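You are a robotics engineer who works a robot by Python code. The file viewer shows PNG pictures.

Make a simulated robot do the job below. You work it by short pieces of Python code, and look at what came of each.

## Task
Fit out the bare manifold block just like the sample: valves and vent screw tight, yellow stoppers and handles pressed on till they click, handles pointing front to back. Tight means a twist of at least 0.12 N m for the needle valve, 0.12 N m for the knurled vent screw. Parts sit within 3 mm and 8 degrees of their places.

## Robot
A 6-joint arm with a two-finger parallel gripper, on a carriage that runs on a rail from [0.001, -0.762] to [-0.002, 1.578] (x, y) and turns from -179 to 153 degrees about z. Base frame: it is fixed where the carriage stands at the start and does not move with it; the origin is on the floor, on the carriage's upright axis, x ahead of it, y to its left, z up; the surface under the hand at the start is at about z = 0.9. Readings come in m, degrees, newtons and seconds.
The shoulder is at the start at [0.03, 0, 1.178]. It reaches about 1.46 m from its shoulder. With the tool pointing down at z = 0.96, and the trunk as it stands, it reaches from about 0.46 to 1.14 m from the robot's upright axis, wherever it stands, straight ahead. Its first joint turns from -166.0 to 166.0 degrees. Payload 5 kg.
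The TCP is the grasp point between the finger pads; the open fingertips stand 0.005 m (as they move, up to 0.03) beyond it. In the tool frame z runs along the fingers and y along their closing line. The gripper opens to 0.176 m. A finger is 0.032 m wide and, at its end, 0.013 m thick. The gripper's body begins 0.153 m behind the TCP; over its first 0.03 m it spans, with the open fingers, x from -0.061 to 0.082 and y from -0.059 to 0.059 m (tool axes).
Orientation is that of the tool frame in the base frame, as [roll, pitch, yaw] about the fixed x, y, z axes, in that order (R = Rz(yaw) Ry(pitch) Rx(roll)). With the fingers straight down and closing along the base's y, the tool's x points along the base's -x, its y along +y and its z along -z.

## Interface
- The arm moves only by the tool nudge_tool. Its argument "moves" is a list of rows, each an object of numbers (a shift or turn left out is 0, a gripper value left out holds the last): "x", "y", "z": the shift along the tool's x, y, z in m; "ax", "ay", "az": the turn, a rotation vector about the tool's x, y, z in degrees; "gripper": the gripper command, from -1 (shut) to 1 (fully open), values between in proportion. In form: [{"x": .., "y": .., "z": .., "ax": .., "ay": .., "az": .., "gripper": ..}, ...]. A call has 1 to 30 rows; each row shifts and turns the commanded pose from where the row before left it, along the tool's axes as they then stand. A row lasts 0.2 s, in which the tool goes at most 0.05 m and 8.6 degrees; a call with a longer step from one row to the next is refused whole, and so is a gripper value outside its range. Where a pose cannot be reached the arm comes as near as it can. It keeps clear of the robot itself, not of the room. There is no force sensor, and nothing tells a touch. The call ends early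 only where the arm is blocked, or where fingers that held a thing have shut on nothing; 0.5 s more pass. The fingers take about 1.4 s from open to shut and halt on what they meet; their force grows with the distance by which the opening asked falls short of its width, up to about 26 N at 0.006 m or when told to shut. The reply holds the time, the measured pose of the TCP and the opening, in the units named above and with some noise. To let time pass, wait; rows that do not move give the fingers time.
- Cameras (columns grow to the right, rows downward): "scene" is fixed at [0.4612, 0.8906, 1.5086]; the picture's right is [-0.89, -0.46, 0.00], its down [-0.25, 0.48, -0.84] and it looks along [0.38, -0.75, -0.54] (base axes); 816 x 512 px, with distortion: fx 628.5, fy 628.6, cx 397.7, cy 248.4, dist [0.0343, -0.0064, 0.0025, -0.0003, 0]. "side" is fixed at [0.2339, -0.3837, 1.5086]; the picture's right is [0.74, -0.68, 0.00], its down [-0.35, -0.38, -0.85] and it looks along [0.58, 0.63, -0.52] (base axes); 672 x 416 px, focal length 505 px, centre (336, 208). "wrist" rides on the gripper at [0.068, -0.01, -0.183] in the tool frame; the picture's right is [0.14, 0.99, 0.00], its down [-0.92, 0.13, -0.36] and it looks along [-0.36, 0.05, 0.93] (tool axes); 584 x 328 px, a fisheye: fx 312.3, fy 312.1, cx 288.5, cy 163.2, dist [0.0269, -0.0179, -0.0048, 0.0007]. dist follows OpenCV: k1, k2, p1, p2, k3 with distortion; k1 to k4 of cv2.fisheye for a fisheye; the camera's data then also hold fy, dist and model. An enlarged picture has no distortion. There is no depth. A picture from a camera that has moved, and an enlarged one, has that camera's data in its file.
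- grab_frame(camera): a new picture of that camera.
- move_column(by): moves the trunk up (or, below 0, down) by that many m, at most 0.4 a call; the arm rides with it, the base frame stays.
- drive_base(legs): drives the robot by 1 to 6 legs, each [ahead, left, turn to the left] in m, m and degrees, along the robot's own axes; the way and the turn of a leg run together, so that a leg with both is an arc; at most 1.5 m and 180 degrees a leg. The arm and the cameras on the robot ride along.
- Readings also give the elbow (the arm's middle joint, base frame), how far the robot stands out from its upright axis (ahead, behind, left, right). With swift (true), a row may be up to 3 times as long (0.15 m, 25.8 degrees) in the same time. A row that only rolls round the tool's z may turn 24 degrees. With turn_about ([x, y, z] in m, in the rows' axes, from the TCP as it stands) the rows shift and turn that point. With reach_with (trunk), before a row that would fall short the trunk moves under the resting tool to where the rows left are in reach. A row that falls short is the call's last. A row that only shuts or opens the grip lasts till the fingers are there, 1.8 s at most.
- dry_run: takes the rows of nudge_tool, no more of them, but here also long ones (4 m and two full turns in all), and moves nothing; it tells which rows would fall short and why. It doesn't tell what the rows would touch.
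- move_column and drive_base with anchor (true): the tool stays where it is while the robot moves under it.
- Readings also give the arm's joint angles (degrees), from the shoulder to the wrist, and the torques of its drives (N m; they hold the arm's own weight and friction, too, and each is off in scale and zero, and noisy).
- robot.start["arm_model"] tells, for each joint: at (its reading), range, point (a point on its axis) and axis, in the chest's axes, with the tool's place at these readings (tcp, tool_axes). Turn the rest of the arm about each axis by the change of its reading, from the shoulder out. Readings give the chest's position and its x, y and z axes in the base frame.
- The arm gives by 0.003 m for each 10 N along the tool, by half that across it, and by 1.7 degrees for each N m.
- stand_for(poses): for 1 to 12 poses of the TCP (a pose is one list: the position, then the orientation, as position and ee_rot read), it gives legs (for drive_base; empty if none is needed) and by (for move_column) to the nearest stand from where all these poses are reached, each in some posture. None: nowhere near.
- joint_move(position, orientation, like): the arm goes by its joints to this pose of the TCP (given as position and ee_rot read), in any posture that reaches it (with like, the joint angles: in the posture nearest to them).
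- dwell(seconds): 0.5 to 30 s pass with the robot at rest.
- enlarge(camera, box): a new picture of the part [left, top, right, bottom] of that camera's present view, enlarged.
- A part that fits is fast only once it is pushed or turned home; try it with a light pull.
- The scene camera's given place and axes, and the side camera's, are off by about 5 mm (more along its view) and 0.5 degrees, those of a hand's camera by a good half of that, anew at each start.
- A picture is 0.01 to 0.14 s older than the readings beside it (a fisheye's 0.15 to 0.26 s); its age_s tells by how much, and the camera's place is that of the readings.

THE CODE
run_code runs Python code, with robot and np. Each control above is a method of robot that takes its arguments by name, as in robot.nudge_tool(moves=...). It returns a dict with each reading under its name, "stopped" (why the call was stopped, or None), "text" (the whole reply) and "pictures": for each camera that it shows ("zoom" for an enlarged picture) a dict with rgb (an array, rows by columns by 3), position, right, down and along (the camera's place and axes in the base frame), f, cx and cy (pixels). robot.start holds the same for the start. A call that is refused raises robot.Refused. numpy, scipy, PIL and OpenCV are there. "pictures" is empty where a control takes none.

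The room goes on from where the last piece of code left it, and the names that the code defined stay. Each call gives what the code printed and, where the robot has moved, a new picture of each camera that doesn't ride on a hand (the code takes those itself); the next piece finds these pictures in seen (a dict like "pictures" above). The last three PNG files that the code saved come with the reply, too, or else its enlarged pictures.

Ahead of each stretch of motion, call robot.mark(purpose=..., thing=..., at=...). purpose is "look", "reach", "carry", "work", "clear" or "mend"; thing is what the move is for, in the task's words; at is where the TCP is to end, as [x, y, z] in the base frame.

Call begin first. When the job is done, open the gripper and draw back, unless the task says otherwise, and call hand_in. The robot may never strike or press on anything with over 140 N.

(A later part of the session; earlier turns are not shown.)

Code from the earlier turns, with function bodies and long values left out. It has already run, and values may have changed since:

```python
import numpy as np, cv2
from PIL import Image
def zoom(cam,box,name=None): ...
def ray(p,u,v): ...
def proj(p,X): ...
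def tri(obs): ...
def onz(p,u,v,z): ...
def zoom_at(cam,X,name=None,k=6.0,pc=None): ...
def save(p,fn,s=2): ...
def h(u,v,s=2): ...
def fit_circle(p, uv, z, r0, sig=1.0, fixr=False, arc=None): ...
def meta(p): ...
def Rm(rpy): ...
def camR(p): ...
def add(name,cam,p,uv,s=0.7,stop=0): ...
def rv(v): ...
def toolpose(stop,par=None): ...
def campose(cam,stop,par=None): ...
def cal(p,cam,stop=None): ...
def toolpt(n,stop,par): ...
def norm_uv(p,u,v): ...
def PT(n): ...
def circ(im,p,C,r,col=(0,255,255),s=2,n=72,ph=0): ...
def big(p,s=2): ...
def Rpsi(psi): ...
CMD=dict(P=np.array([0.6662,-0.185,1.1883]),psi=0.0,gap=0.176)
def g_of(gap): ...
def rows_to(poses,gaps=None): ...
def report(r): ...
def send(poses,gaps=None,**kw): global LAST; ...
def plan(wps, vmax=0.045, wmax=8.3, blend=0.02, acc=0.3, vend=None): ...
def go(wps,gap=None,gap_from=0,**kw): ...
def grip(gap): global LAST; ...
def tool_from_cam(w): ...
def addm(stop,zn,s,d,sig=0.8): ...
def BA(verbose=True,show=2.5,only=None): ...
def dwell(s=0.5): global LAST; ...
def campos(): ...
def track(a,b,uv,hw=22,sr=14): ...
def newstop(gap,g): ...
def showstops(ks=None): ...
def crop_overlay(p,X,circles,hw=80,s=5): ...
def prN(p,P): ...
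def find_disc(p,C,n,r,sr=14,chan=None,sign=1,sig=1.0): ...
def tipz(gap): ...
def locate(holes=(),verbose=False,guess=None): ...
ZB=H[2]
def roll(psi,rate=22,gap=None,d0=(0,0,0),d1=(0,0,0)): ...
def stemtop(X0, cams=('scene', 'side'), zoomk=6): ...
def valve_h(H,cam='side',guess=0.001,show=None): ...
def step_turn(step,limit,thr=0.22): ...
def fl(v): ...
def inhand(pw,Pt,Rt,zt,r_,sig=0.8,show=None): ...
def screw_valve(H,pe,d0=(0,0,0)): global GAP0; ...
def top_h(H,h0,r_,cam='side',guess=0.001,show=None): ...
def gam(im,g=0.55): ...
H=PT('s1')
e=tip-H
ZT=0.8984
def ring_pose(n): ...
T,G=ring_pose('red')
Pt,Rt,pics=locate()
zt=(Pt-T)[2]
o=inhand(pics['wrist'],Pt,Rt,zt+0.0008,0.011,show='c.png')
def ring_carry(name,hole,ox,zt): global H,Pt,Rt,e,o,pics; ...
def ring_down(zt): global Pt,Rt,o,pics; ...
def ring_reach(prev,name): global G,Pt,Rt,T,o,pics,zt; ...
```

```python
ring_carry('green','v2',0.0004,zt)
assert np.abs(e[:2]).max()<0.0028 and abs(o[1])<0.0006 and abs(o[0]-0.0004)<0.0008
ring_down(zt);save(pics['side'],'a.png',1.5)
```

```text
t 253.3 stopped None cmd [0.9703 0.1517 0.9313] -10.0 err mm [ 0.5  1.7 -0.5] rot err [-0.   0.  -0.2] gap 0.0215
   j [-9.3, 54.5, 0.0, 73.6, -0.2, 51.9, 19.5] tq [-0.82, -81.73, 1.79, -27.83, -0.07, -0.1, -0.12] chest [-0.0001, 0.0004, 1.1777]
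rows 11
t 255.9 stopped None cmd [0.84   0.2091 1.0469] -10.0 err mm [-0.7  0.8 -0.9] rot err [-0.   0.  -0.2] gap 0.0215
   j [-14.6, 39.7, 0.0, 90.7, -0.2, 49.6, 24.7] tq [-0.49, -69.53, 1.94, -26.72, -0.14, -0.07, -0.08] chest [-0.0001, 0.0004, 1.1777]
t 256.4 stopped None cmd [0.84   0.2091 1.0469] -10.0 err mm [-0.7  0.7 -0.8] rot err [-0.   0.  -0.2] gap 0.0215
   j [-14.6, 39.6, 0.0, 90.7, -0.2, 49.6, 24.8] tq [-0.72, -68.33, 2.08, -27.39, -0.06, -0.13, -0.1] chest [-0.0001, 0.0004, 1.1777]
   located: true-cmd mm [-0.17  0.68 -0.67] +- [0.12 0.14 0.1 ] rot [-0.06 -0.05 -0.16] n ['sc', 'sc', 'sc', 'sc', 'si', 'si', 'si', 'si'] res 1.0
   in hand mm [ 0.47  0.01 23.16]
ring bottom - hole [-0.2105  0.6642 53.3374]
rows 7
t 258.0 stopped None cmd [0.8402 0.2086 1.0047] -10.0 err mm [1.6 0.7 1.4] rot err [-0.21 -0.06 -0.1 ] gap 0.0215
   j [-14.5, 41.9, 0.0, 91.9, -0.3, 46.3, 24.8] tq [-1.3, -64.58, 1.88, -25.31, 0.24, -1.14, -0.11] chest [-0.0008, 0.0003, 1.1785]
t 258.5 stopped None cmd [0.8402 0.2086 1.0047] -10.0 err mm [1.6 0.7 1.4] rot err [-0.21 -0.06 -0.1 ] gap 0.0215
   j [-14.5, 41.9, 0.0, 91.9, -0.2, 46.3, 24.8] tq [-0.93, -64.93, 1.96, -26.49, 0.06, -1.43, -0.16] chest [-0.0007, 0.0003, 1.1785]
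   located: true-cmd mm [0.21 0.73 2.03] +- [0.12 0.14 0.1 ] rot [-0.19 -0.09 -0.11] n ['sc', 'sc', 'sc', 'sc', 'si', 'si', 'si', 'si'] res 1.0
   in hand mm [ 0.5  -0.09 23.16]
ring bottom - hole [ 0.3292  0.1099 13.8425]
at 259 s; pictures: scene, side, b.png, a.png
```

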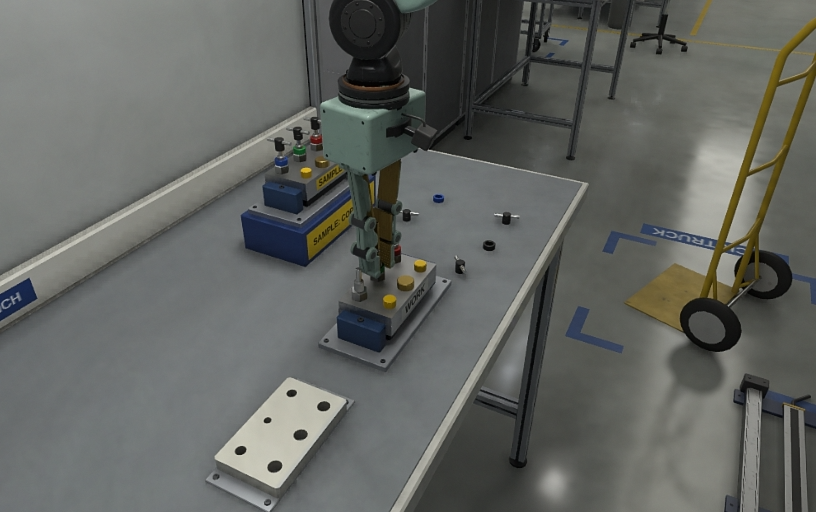

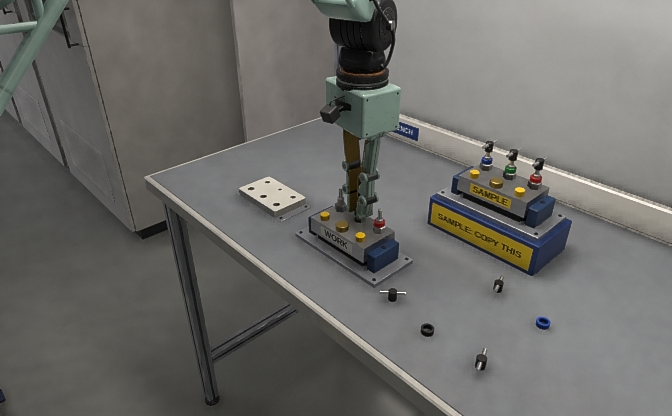

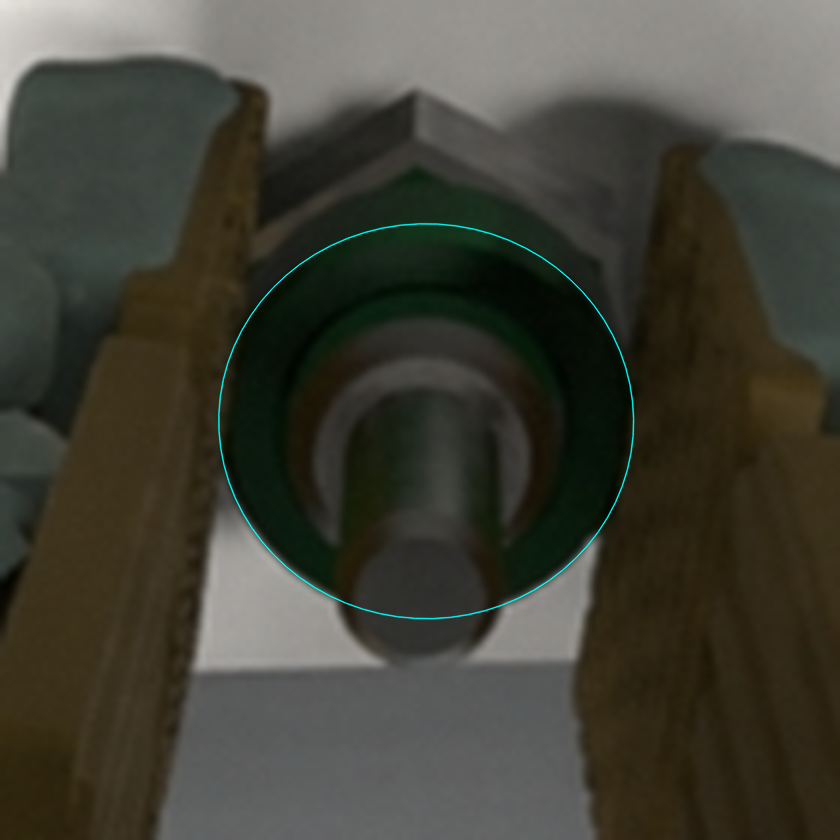

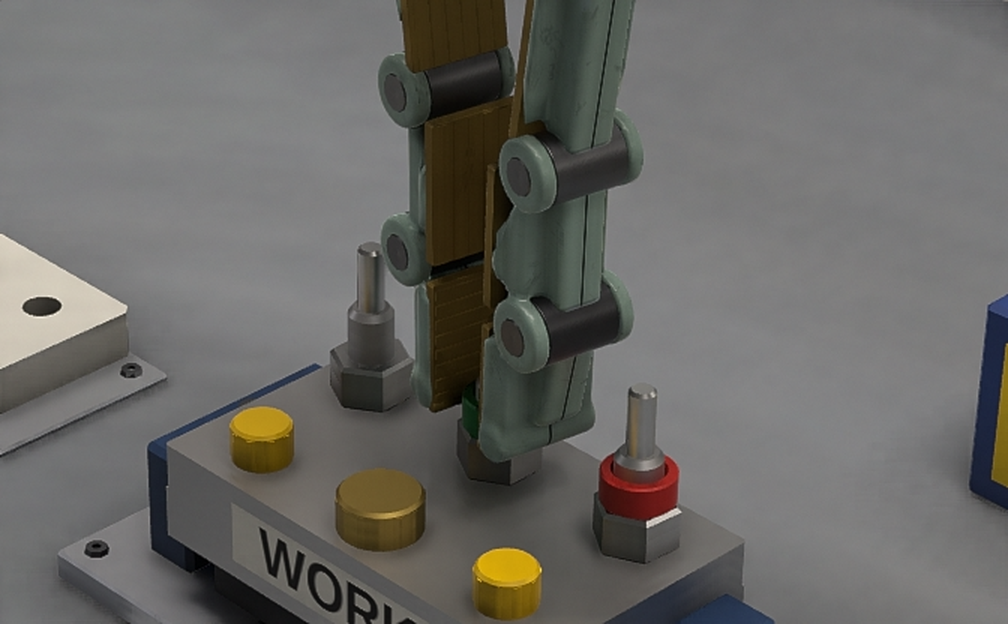

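```python
ring_reach('green','blue')
save(zoom_at('scene',H+[0,0,0.02]),'a.png',1.5)
```

```text
t 259.2 stopped None cmd [0.8402 0.2086 1.0047] -10.0 err mm [-0.3  0.8 -0.3] rot err [-0.21 -0.06 -0.1 ] gap 0.0339
   j [-14.5, 42.0, 0.0, 92.0, -0.2, 46.1, 24.8] tq [-0.65, -70.65, 2.12, -26.75, -0.02, 0.06, -0.08] chest [0.0001, 0.0006, 1.1792]
rows 17
t 263.0 stopped None cmd [ 0.903  -0.1616  0.9313] -10.0 err mm [ 2.   0.3 -1.3] rot err [ 0.15  0.28 -0.1 ] gap 0.038
   j [10.4, 49.8, 0.0, 85.1, 0.1, 45.2, -0.4] tq [-0.43, -75.83, 1.92, -25.43, -0.02, 0.21, -0.15] chest [0.0, 0.0007, 1.1793]
t 263.5 stopped None cmd [ 0.903  -0.1616  0.9313] -10.0 err mm [ 1.9  0.4 -1.2] rot err [ 0.03  0.2  -0.1 ] gap 0.038
   j [10.4, 49.8, 0.0, 85.2, 0.1, 45.1, -0.4] tq [-0.81, -75.34, 1.73, -25.91, -0.01, 0.09, -0.15] chest [0.0, 0.0006, 1.1792]
   located: true-cmd mm [ 1.28  1.27 -1.85] +- [0.15 0.12 0.14] rot [ 0.02  0.17 -0.06] n ['sc', 'sc', 'sc', 'sc', 'si', 'si', 'si', 'si'] res 1.4
part - tool [ -1.2829  -1.2657 -21.0517] [ 0.9805 -1.4651 21.055 ]
   in hand mm [ 3.15 -2.09 21.86]
at 263 s; pictures: scene, side, c.png, a.png
```

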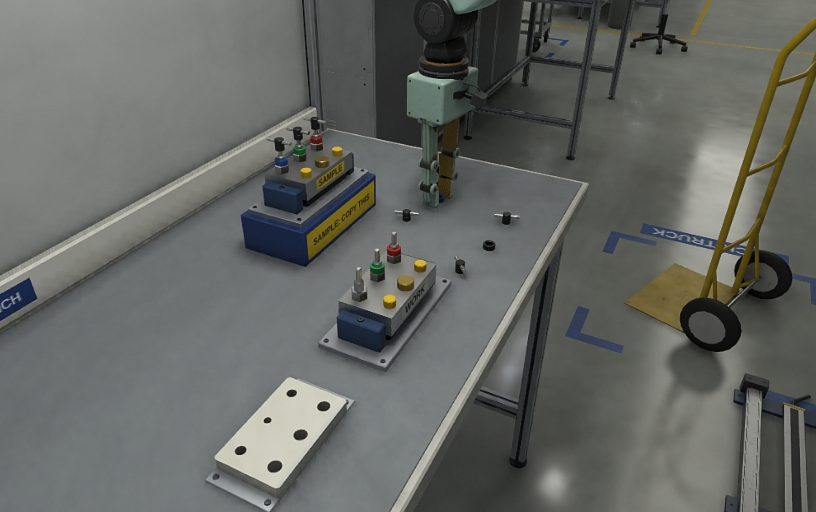

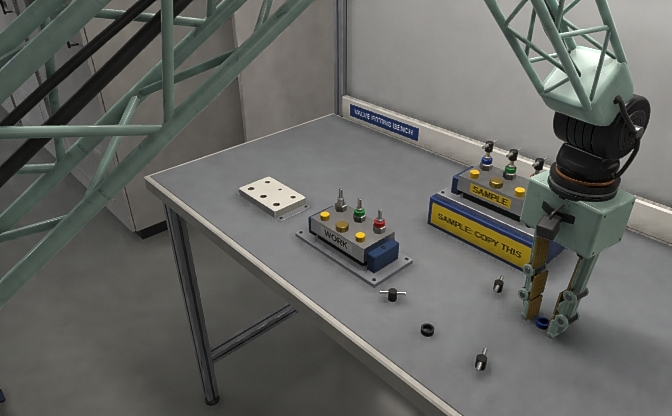

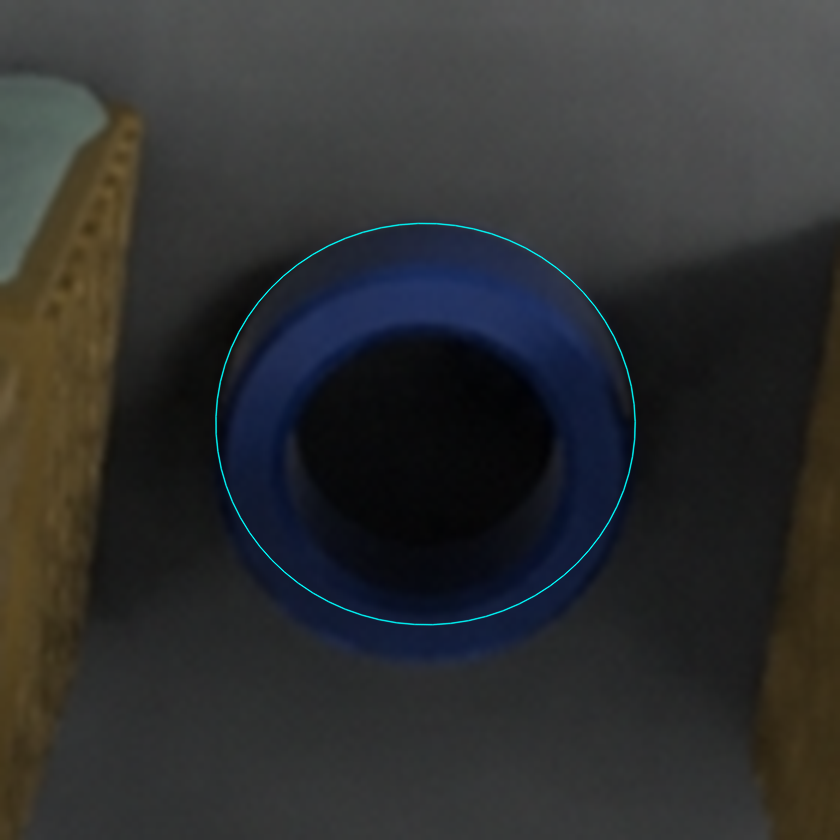

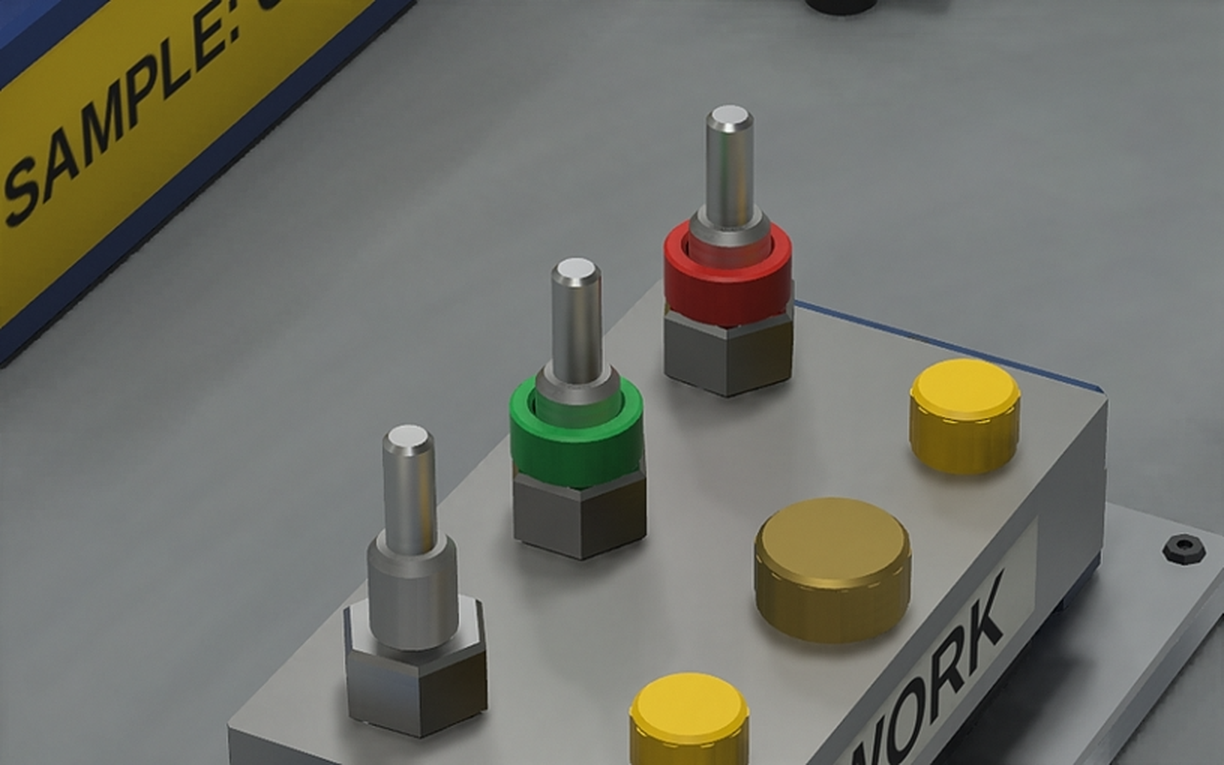

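```python
ring_carry('blue','v1',0.001,zt)
assert np.abs(e[:2]).max()<0.0028 and abs(o[1])<0.0006 and abs(o[0]-0.001)<0.0008
ring_down(zt);save(pics['side'],'a.png',1.5)
```

```text
t 264.6 stopped None cmd [ 0.903  -0.1616  0.9313] -10.0 err mm [ 1.9  0.3 -1.3] rot err [ 0.03  0.2  -0.1 ] gap 0.0221
   j [10.4, 49.8, 0.0, 85.2, 0.1, 45.1, -0.4] tq [-0.85, -76.49, 1.46, -25.75, -0.07, -0.02, -0.06] chest [0.0, 0.0006, 1.1792]
rows 18
t 268.7 stopped None cmd [0.8404 0.2629 1.0456] -10.0 err mm [ 0.6  0.1 -0.9] rot err [ 0.03  0.2  -0.1 ] gap 0.0221
   j [-18.0, 41.0, 0.0, 88.1, 0.1, 51.0, 28.0] tq [-0.81, -70.21, 1.66, -27.5, -0.11, -0.2, -0.1] chest [-0.0001, 0.0006, 1.1793]
t 269.2 stopped None cmd [0.8404 0.2629 1.0456] -10.0 err mm [ 0.7  0.  -1.2] rot err [ 0.03  0.2  -0.1 ] gap 0.0221
   j [-18.0, 41.0, 0.0, 88.1, 0.1, 51.0, 28.0] tq [-0.24, -70.47, 2.07, -27.9, -0.12, -0.05, -0.1] chest [0.0, 0.0006, 1.1792]
   located: true-cmd mm [ 0.68  0.87 -1.1 ] +- [0.12 0.14 0.1 ] rot [ 0.08  0.11 -0.11] n ['sc', 'sc', 'sc', 'sc', 'si', 'si', 'si', 'si'] res 1.1
   in hand mm [ 0.98 -0.01 21.85]
ring bottom - hole [ 0.6414  0.9143 52.9051]
rows 7
t 270.7 stopped None cmd [0.8399 0.2622 1.0034] -10.0 err mm [1.6 0.1 1.7] rot err [-0.08  0.12  0.  ] gap 0.0221
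   j [-18.0, 43.1, 0.0, 89.4, -0.1, 47.6, 28.1] tq [-2.56, -62.46, 2.02, -23.92, 0.54, -0.86, -0.12] chest [-0.0008, -0.0, 1.1777]
t 271.2 stopped None cmd [0.8399 0.2622 1.0034] -10.0 err mm [1.6 0.1 1.6] rot err [-0.08  0.12  0.  ] gap 0.0221
   j [-18.0, 43.1, 0.0, 89.4, 0.0, 47.7, 28.1] tq [-2.26, -63.58, 1.88, -23.98, 0.53, -1.21, -0.14] chest [-0.0007, -0.0001, 1.1777]
   located: true-cmd mm [0.66 1.21 2.12] +- [0.12 0.14 0.11] rot [-0.05  0.06 -0.03] n ['sc', 'sc', 'sc', 'sc', 'si', 'si', 'si', 'si'] res 0.9
   in hand mm [ 0.95 -0.1  21.85]
ring bottom - hole [ 0.1605  0.4417 13.9216]
at 271 s; pictures: scene, side, b.png, a.png
```

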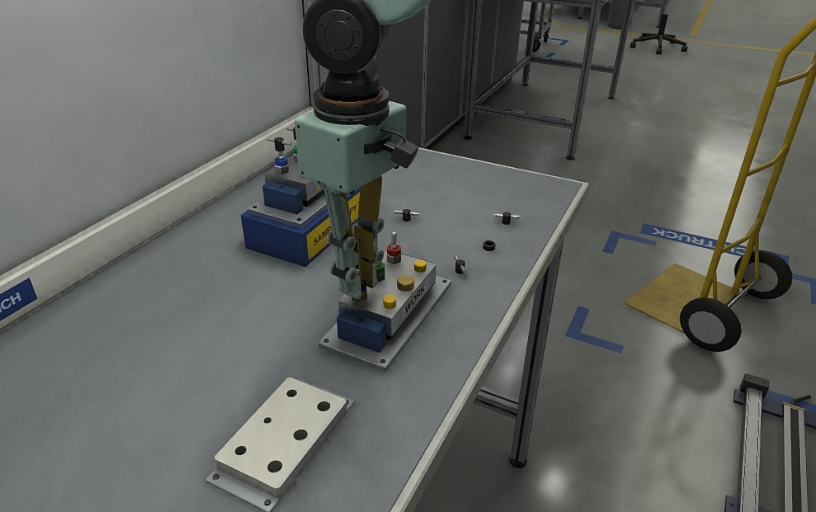

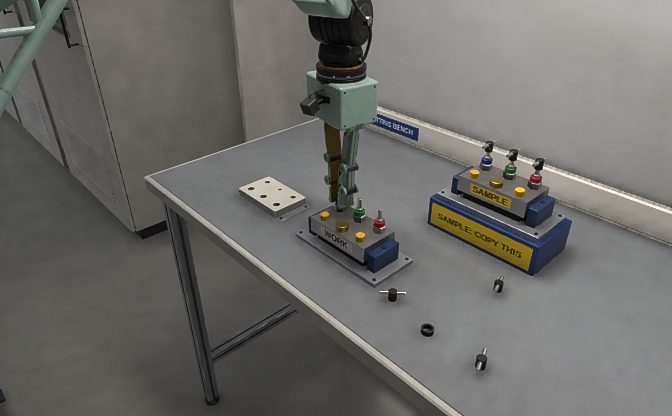

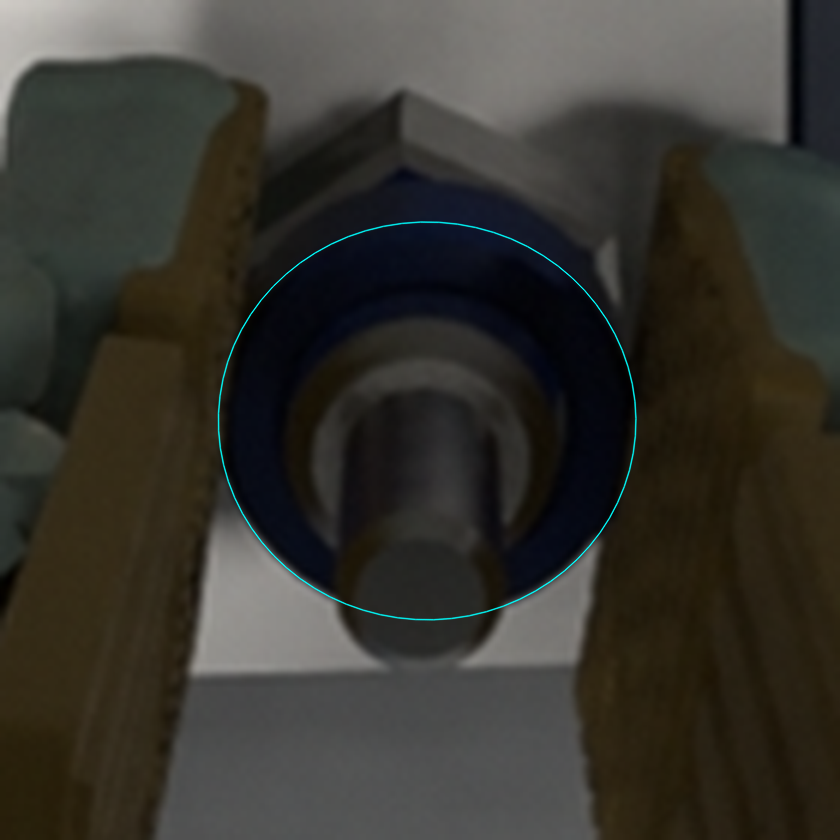

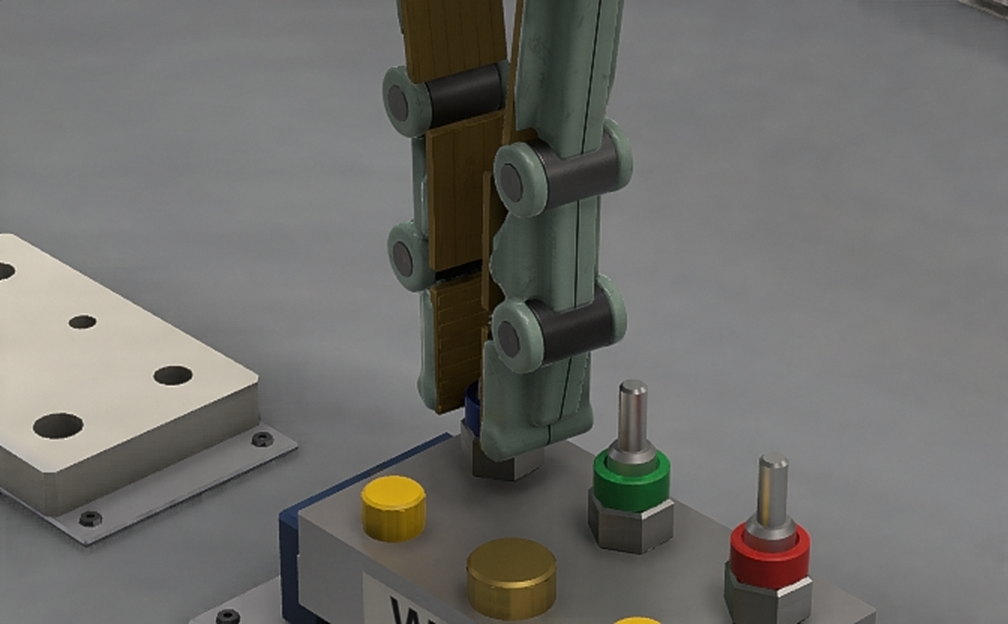

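```python
HPSI={'hC':-48.3,'hA':16.6,'hB':19.2}
def handle_view(pw,Pt,Rt,zt,ox=0,oy=0,fn='c.png'):
    C=Pt+Rt@[ox,oy,zt];hw=100;s=5
    im=gam(crop_overlay(pw,C,[(C,0.0068),(C-[0,0,0.0012],0.008)],hw,s),0.6).copy()
    u,v=proj(pw,C).astype(int)
    for sy in(-0.003,0.003):
        a=[(proj(pw,Pt+Rt@[ox+sx,oy+sy,zt+0.0047])-[u-hw,v-hw]+0.5)*s for sx in(-0.0232,0.0232)]
        cv2.line(im,tuple(int(x) for x in a[0]),tuple(int(x) for x in a[1]),(255,0,255),1,cv2.LINE_AA)
    Image.fromarray(im).save(fn)
def handle_reach(prev,name,zup):
    global T,G,Pt,Rt,pics,zt,o
    T=PT(name);T[2]=0.9180;G=np.array([T[0],T[1],ZT+0.034]);c=CMD['P'].copy();p0=CMD['psi'];p1=HPSI[name]
    robot.mark(purpose='clear',thing=prev,at=fl([c[0],c[1],zup]))
    grip(0.032)
    robot.mark(purpose='reach',thing='handle',at=fl(G))
    go([[c[0],c[1],zup-0.025,p0,0.025],[c[0],c[1],zup,p0],[G[0],G[1],1.06,p1],[G[0],G[1],0.98,p1,0.035],[G[0],G[1]-0.0005,G[2],p1,0.016]],blend=0.03);dwell()
    Pt,Rt,pics=locate()
    x=Rt.T@(T-Pt);print('part - tool',(T-Pt)*1000,x*1000)
    zt=(Pt-T)[2]
    o=inhand(pics['wrist'],Pt,Rt,zt+0.0012,0.008)
    handle_view(pics['wrist'],Pt,Rt,zt,o[0],o[1])
handle_reach('blue ring','hC',1.07)
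save(zoom_at('scene',H+[0,0,0.02]),'a.png',1.5)
```

```text
t 272.1 stopped None cmd [0.8399 0.2622 1.0034] -10.0 err mm [1.6 2.8 0. ] rot err [-0.18  0.13  0.  ] gap 0.0321
   j [-18.1, 43.2, 0.0, 89.4, -0.1, 47.6, 28.2] tq [-0.26, -67.36, 1.84, -23.42, -0.01, 0.01, -0.15] chest [-0.0005, 0.0002, 1.1776]
rows 14
t 275.3 stopped None cmd [0.768  0.0518 0.9324] -48.3 err mm [ 1.5  2.1 -0.2] rot err [0.01 0.14 0.1 ] gap 0.0323
   j [-4.1, 40.8, 0.0, 107.6, -0.1, 31.8, 52.3] tq [-1.1, -66.35, 1.74, -20.76, 0.04, 0.15, -0.18] chest [0.001, -0.0, 1.1785]
t 275.8 stopped None cmd [0.768  0.0518 0.9324] -48.3 err mm [ 3.4  1.4 -1.4] rot err [-0.   0.   0.1] gap 0.0323
   j [-4.1, 40.7, 0.0, 107.7, -0.1, 31.7, 52.3] tq [-0.66, -64.93, 2.19, -20.38, -0.06, -0.06, -0.13] chest [0.0009, -0.0, 1.1785]
   located: true-cmd mm [ 1.9   2.14 -0.23] +- [0.79 2.17 1.43] rot [-0.01  0.01  0.11] n ['sc', 'sc', 'sc', 'sc'] res 0.4
part - tool [ -1.8965  -1.6354 -14.1708] [ 0.0448 -2.4994 14.1716]
   in hand mm [ 0.47 -2.29 15.37]
at 276 s; pictures: scene, side, c.png, a.png
```

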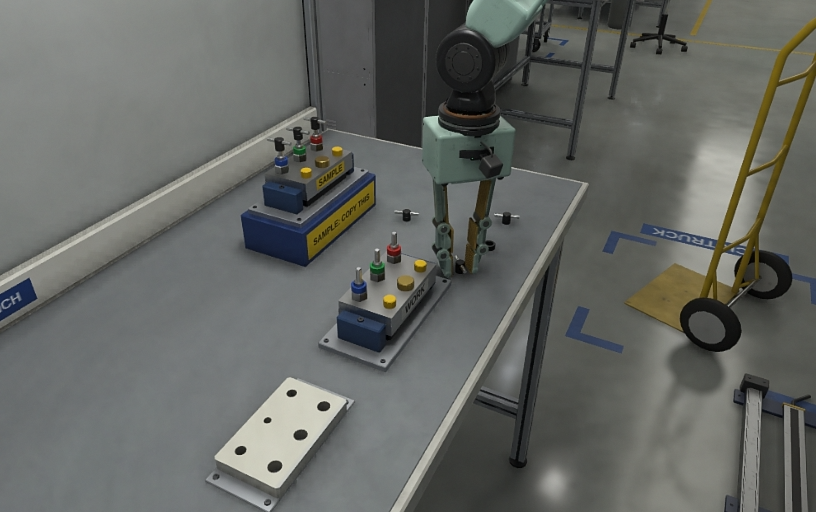

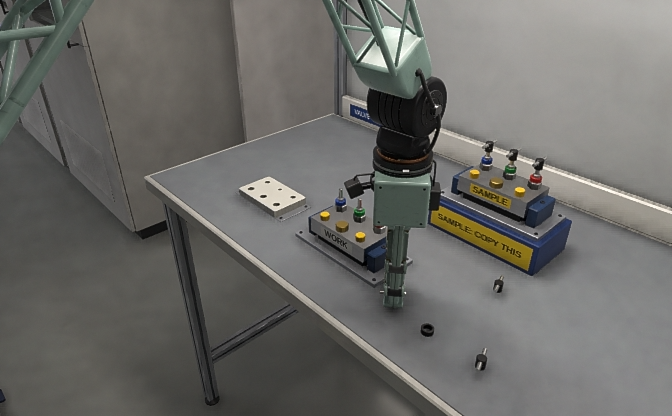

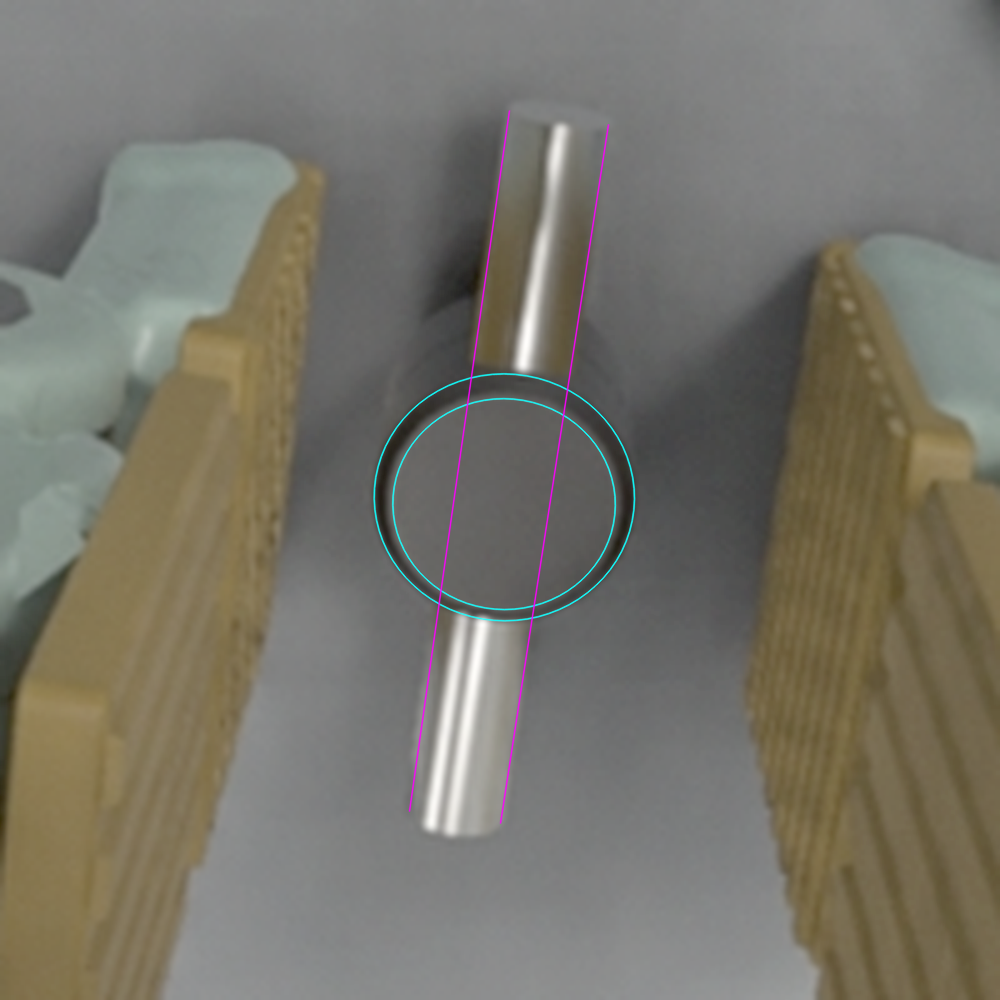

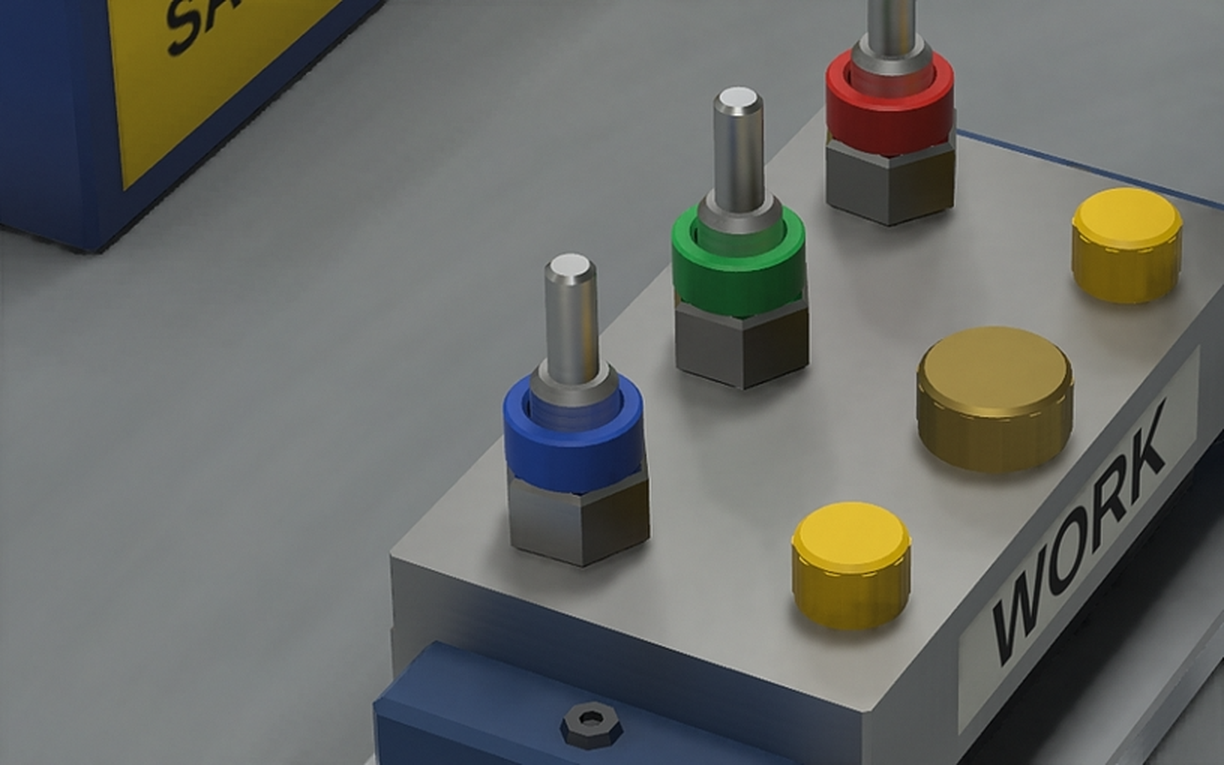

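```python
def handle_carry(hole,ox,oy,zt):
    global H,Pt,Rt,pics,e,o
    psi=CMD['psi']
    if abs(oy)>0.001: send([np.r_[CMD['P']+Rpsi(psi)@[0,oy,0],psi]],[0.024])
    g=grip(0.0)['finger_gap'];assert 0.014<g<0.017
    H=PT(hole);c=CMD['P'].copy();D=H-Rpsi(0)@[ox,0,0]+[-0.0006,-0.0009,0]
    robot.mark(purpose='carry',thing='handle',at=fl([D[0],D[1],ZB+0.06+zt]))
    go([[c[0],c[1],c[2]+0.015,psi,0.02],[c[0],c[1],1.085,psi*0.6],[D[0],D[1],1.085,0],[D[0],D[1],ZB+0.0745+zt,0,0.012]],blend=0.03);dwell()
    Pt,Rt,pics=locate()
    o=inhand(pics['wrist'],Pt,Rt,zt+0.0012,0.008)
    handle_view(pics['wrist'],Pt,Rt,zt,o[0],o[1],'b.png')
    e=Pt+Rt@[o[0],0,zt+0.02]-H;print('hub bottom - hole',e*1000)
    side_views(zt,o[0])
def side_views(zt,ox):
    C=Pt+Rt@[ox,0,zt];ims=[]
    for cm in('scene','side'):
        p=cal(zoom_at(cm,C-[0,0,0.015]),cm);X=C-[0,0,0.015];hw=110 if cm=='scene' else 88;s=4 if cm=='scene' else 5
        im=gam(crop_overlay(p,X,[(H+[0,0,0.049],0.004),(C-[0,0,0.0195],0.008)],hw,s),0.7).copy();u,v=proj(p,X).astype(int)
        for sx in(-1,1):
            pts=np.array([(proj(p,Pt+Rt@[ox+sx*0.0232,0.003*np.cos(t),zt+0.0047+0.003*np.sin(t)])-[u-hw,v-hw]+0.5)*s-0.5 for t in np.linspace(0,2*np.pi,37)])
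            cv2.polylines(im,[np.round(pts*16).astype(np.int32)],False,(255,0,255),1,cv2.LINE_AA,4)
        ims.append(im)
    Image.fromarray(np.hstack(ims)).save('a.png')
handle_carry('v1',0.0004,-0.0023,zt)
```

```text
t 276.4 stopped None cmd [0.7662 0.0503 0.9324] -48.3 err mm [ 3.1  0.2 -1.7] rot err [-0.   0.   0.1] gap 0.0245
   j [-4.0, 40.6, 0.0, 108.0, -0.1, 31.4, 52.2] tq [-1.05, -64.22, 1.53, -20.85, -0.16, 0.03, -0.09] chest [0.0009, -0.0, 1.1785]
t 277.2 stopped None cmd [0.7662 0.0503 0.9324] -48.3 err mm [ 3.1  0.2 -1.7] rot err [-0.   0.   0.1] gap 0.016
   j [-4.0, 40.6, 0.0, 108.0, -0.1, 31.5, 52.2] tq [-0.76, -64.67, 1.34, -21.01, -0.05, -0.07, -0.14] chest [0.0009, -0.0, 1.1785]
rows 13
t 280.3 stopped None cmd [0.8393 0.2622 1.0492] 0.0 err mm [-0.1  3.1 -1.8] rot err [ 0.  -0.1  0. ] gap 0.016
   j [-18.0, 40.7, 0.0, 88.3, 0.1, 51.0, 17.9] tq [-1.07, -69.6, 2.08, -27.57, -0.15, -0.1, -0.06] chest [0.0008, -0.0, 1.1786]
t 280.8 stopped None cmd [0.8393 0.2622 1.0492] 0.0 err mm [-0.1  3.2 -2. ] rot err [0. 0. 0.] gap 0.016
   j [-18.1, 40.7, 0.0, 88.3, 0.1, 51.0, 17.9] tq [-0.52, -69.82, 1.93, -28.0, -0.01, -0.07, -0.13] chest [0.0009, -0.0, 1.1785]
   located: true-cmd mm [ 0.43  2.62 -1.26] +- [0.12 0.14 0.1 ] rot [ 0.03 -0.07  0.  ] n ['sc', 'sc', 'sc', 'sc', 'si', 'si', 'si', 'si'] res 1.0
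   in hand mm [-0.11  0.03 15.37]
hub bottom - hole [ 0.3787  1.7351 53.2434]
at 281 s; pictures: scene, side, b.png, a.png
```

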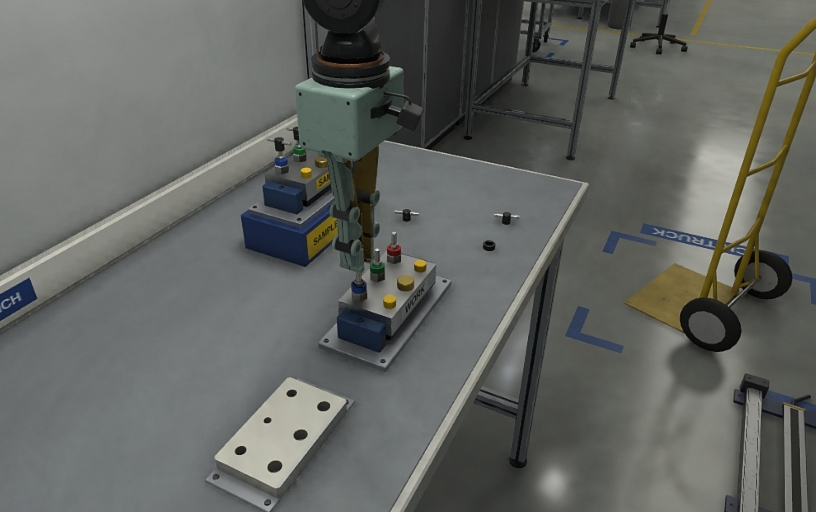

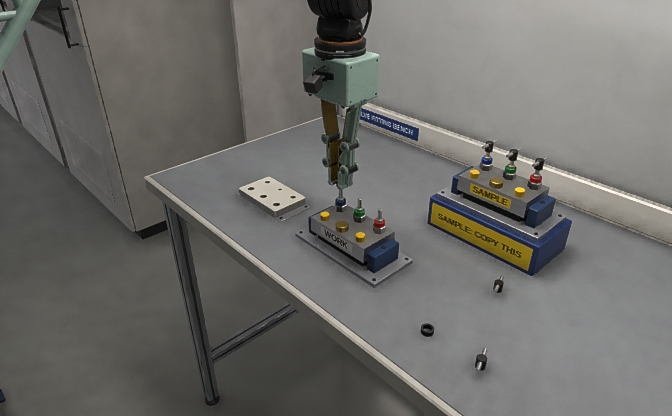

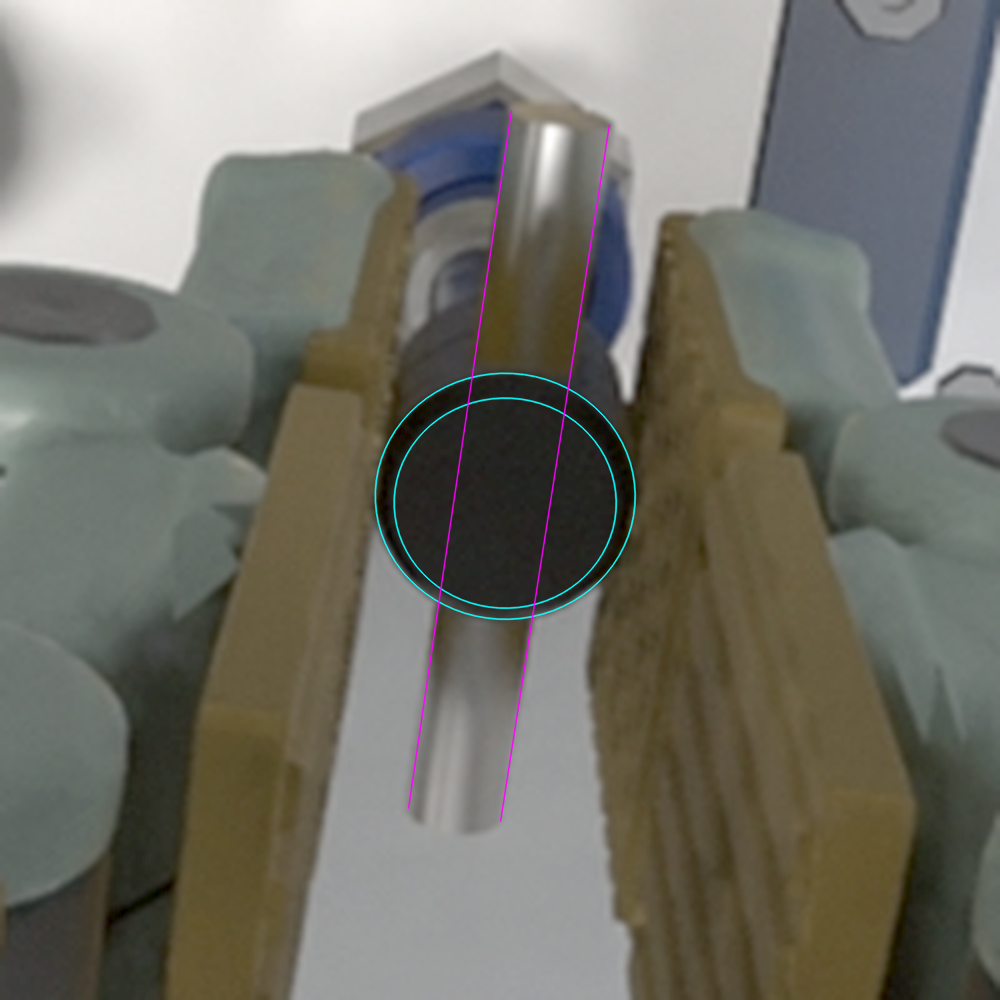

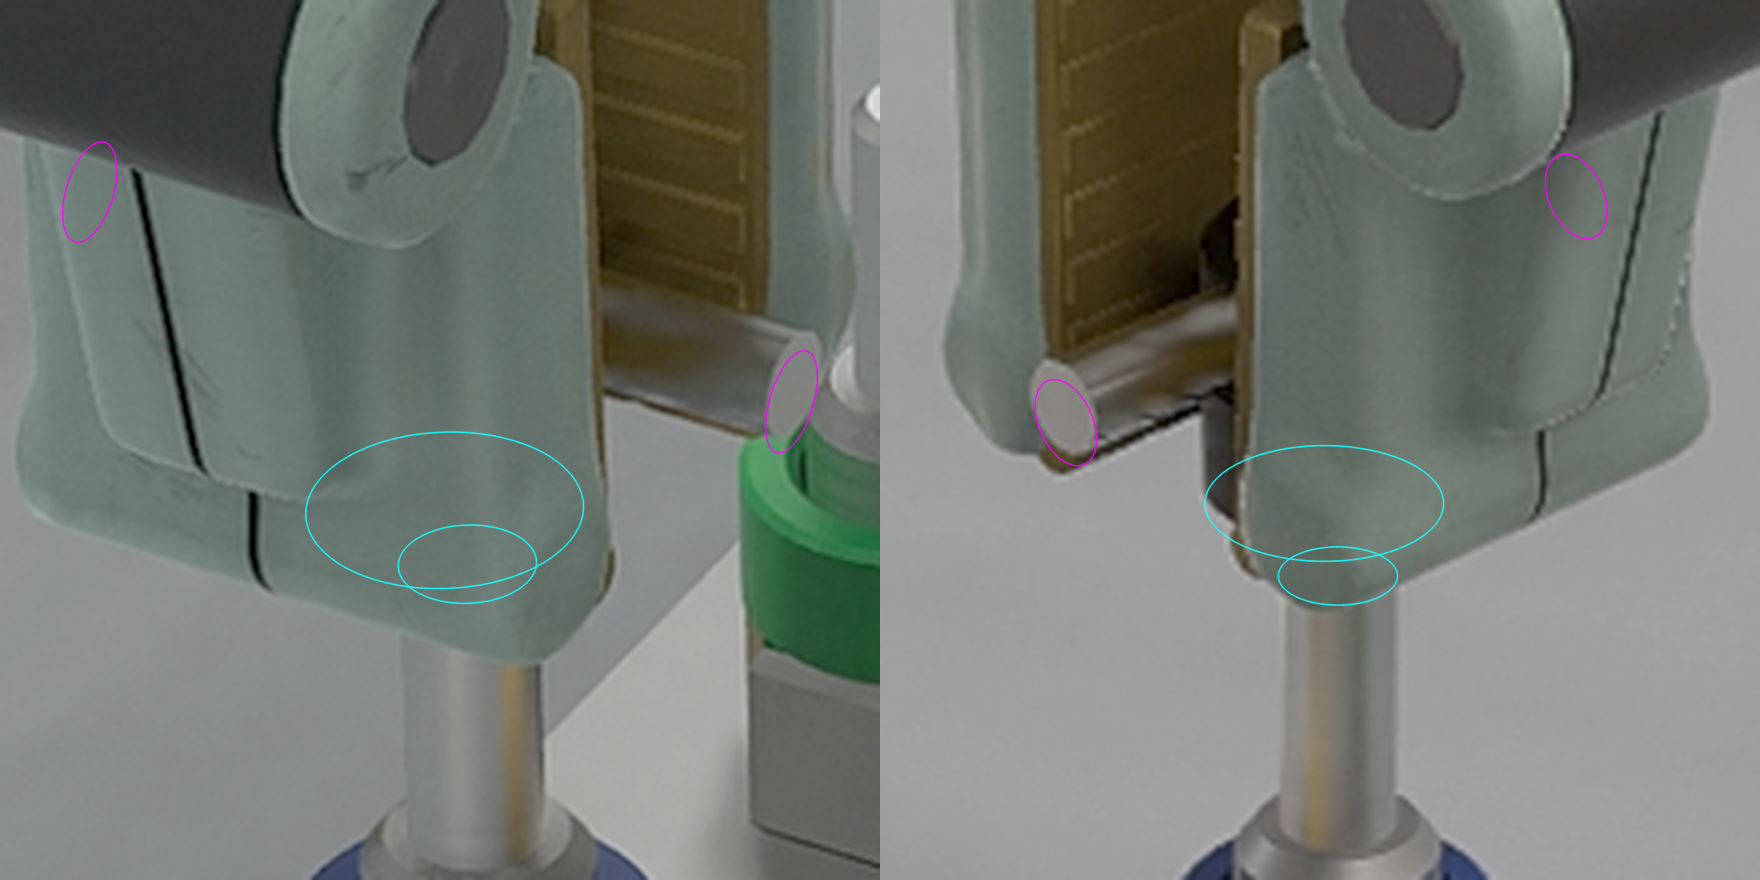

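```python
zt=0.0131
o=inhand(pics['wrist'],Pt,Rt,zt+0.0012,0.008)
e=Pt+Rt@[o[0],0,zt+0.02]-H;print(e*1000)
c=CMD['P']-[e[0],e[1],e[2]-0.0508]
go([[c[0],c[1],c[2],0,0.003]]);dwell()
Pt,Rt,pics=locate()
e=Pt+Rt@[o[0],0,zt+0.02]-H;print(e*1000);side_views(zt,o[0])
```

```text
in hand mm [ 0.28 -0.02 14.3 ]
[-0.0109  1.7345 54.3138]
rows 2
t 281.5 stopped None cmd [0.8393 0.2604 1.0457] 0.0 err mm [ 0.2  1.8 -2. ] rot err [ 0.  -0.1  0. ] gap 0.016
   j [-17.9, 40.8, 0.0, 88.5, 0.1, 50.6, 17.7] tq [-0.43, -68.82, 1.56, -27.94, -0.09, -0.13, -0.12] chest [0.0008, -0.0, 1.1785]
t 282.0 stopped None cmd [0.8393 0.2604 1.0457] 0.0 err mm [ 0.2  1.8 -2.3] rot err [0. 0. 0.] gap 0.016
   j [-17.9, 40.8, 0.0, 88.5, 0.1, 50.6, 17.7] tq [-0.62, -70.57, 1.88, -27.66, -0.09, -0.08, -0.18] chest [0.0009, -0.0, 1.1785]
   located: true-cmd mm [ 0.68  1.93 -1.55] +- [0.12 0.14 0.1 ] rot [ 0.05 -0.07  0.01] n ['sc', 'sc', 'sc', 'sc', 'si', 'si', 'si', 'si'] res 1.2
[ 0.2561 -0.6713 50.5088]
at 282 s; pictures: scene, side, a.png
```

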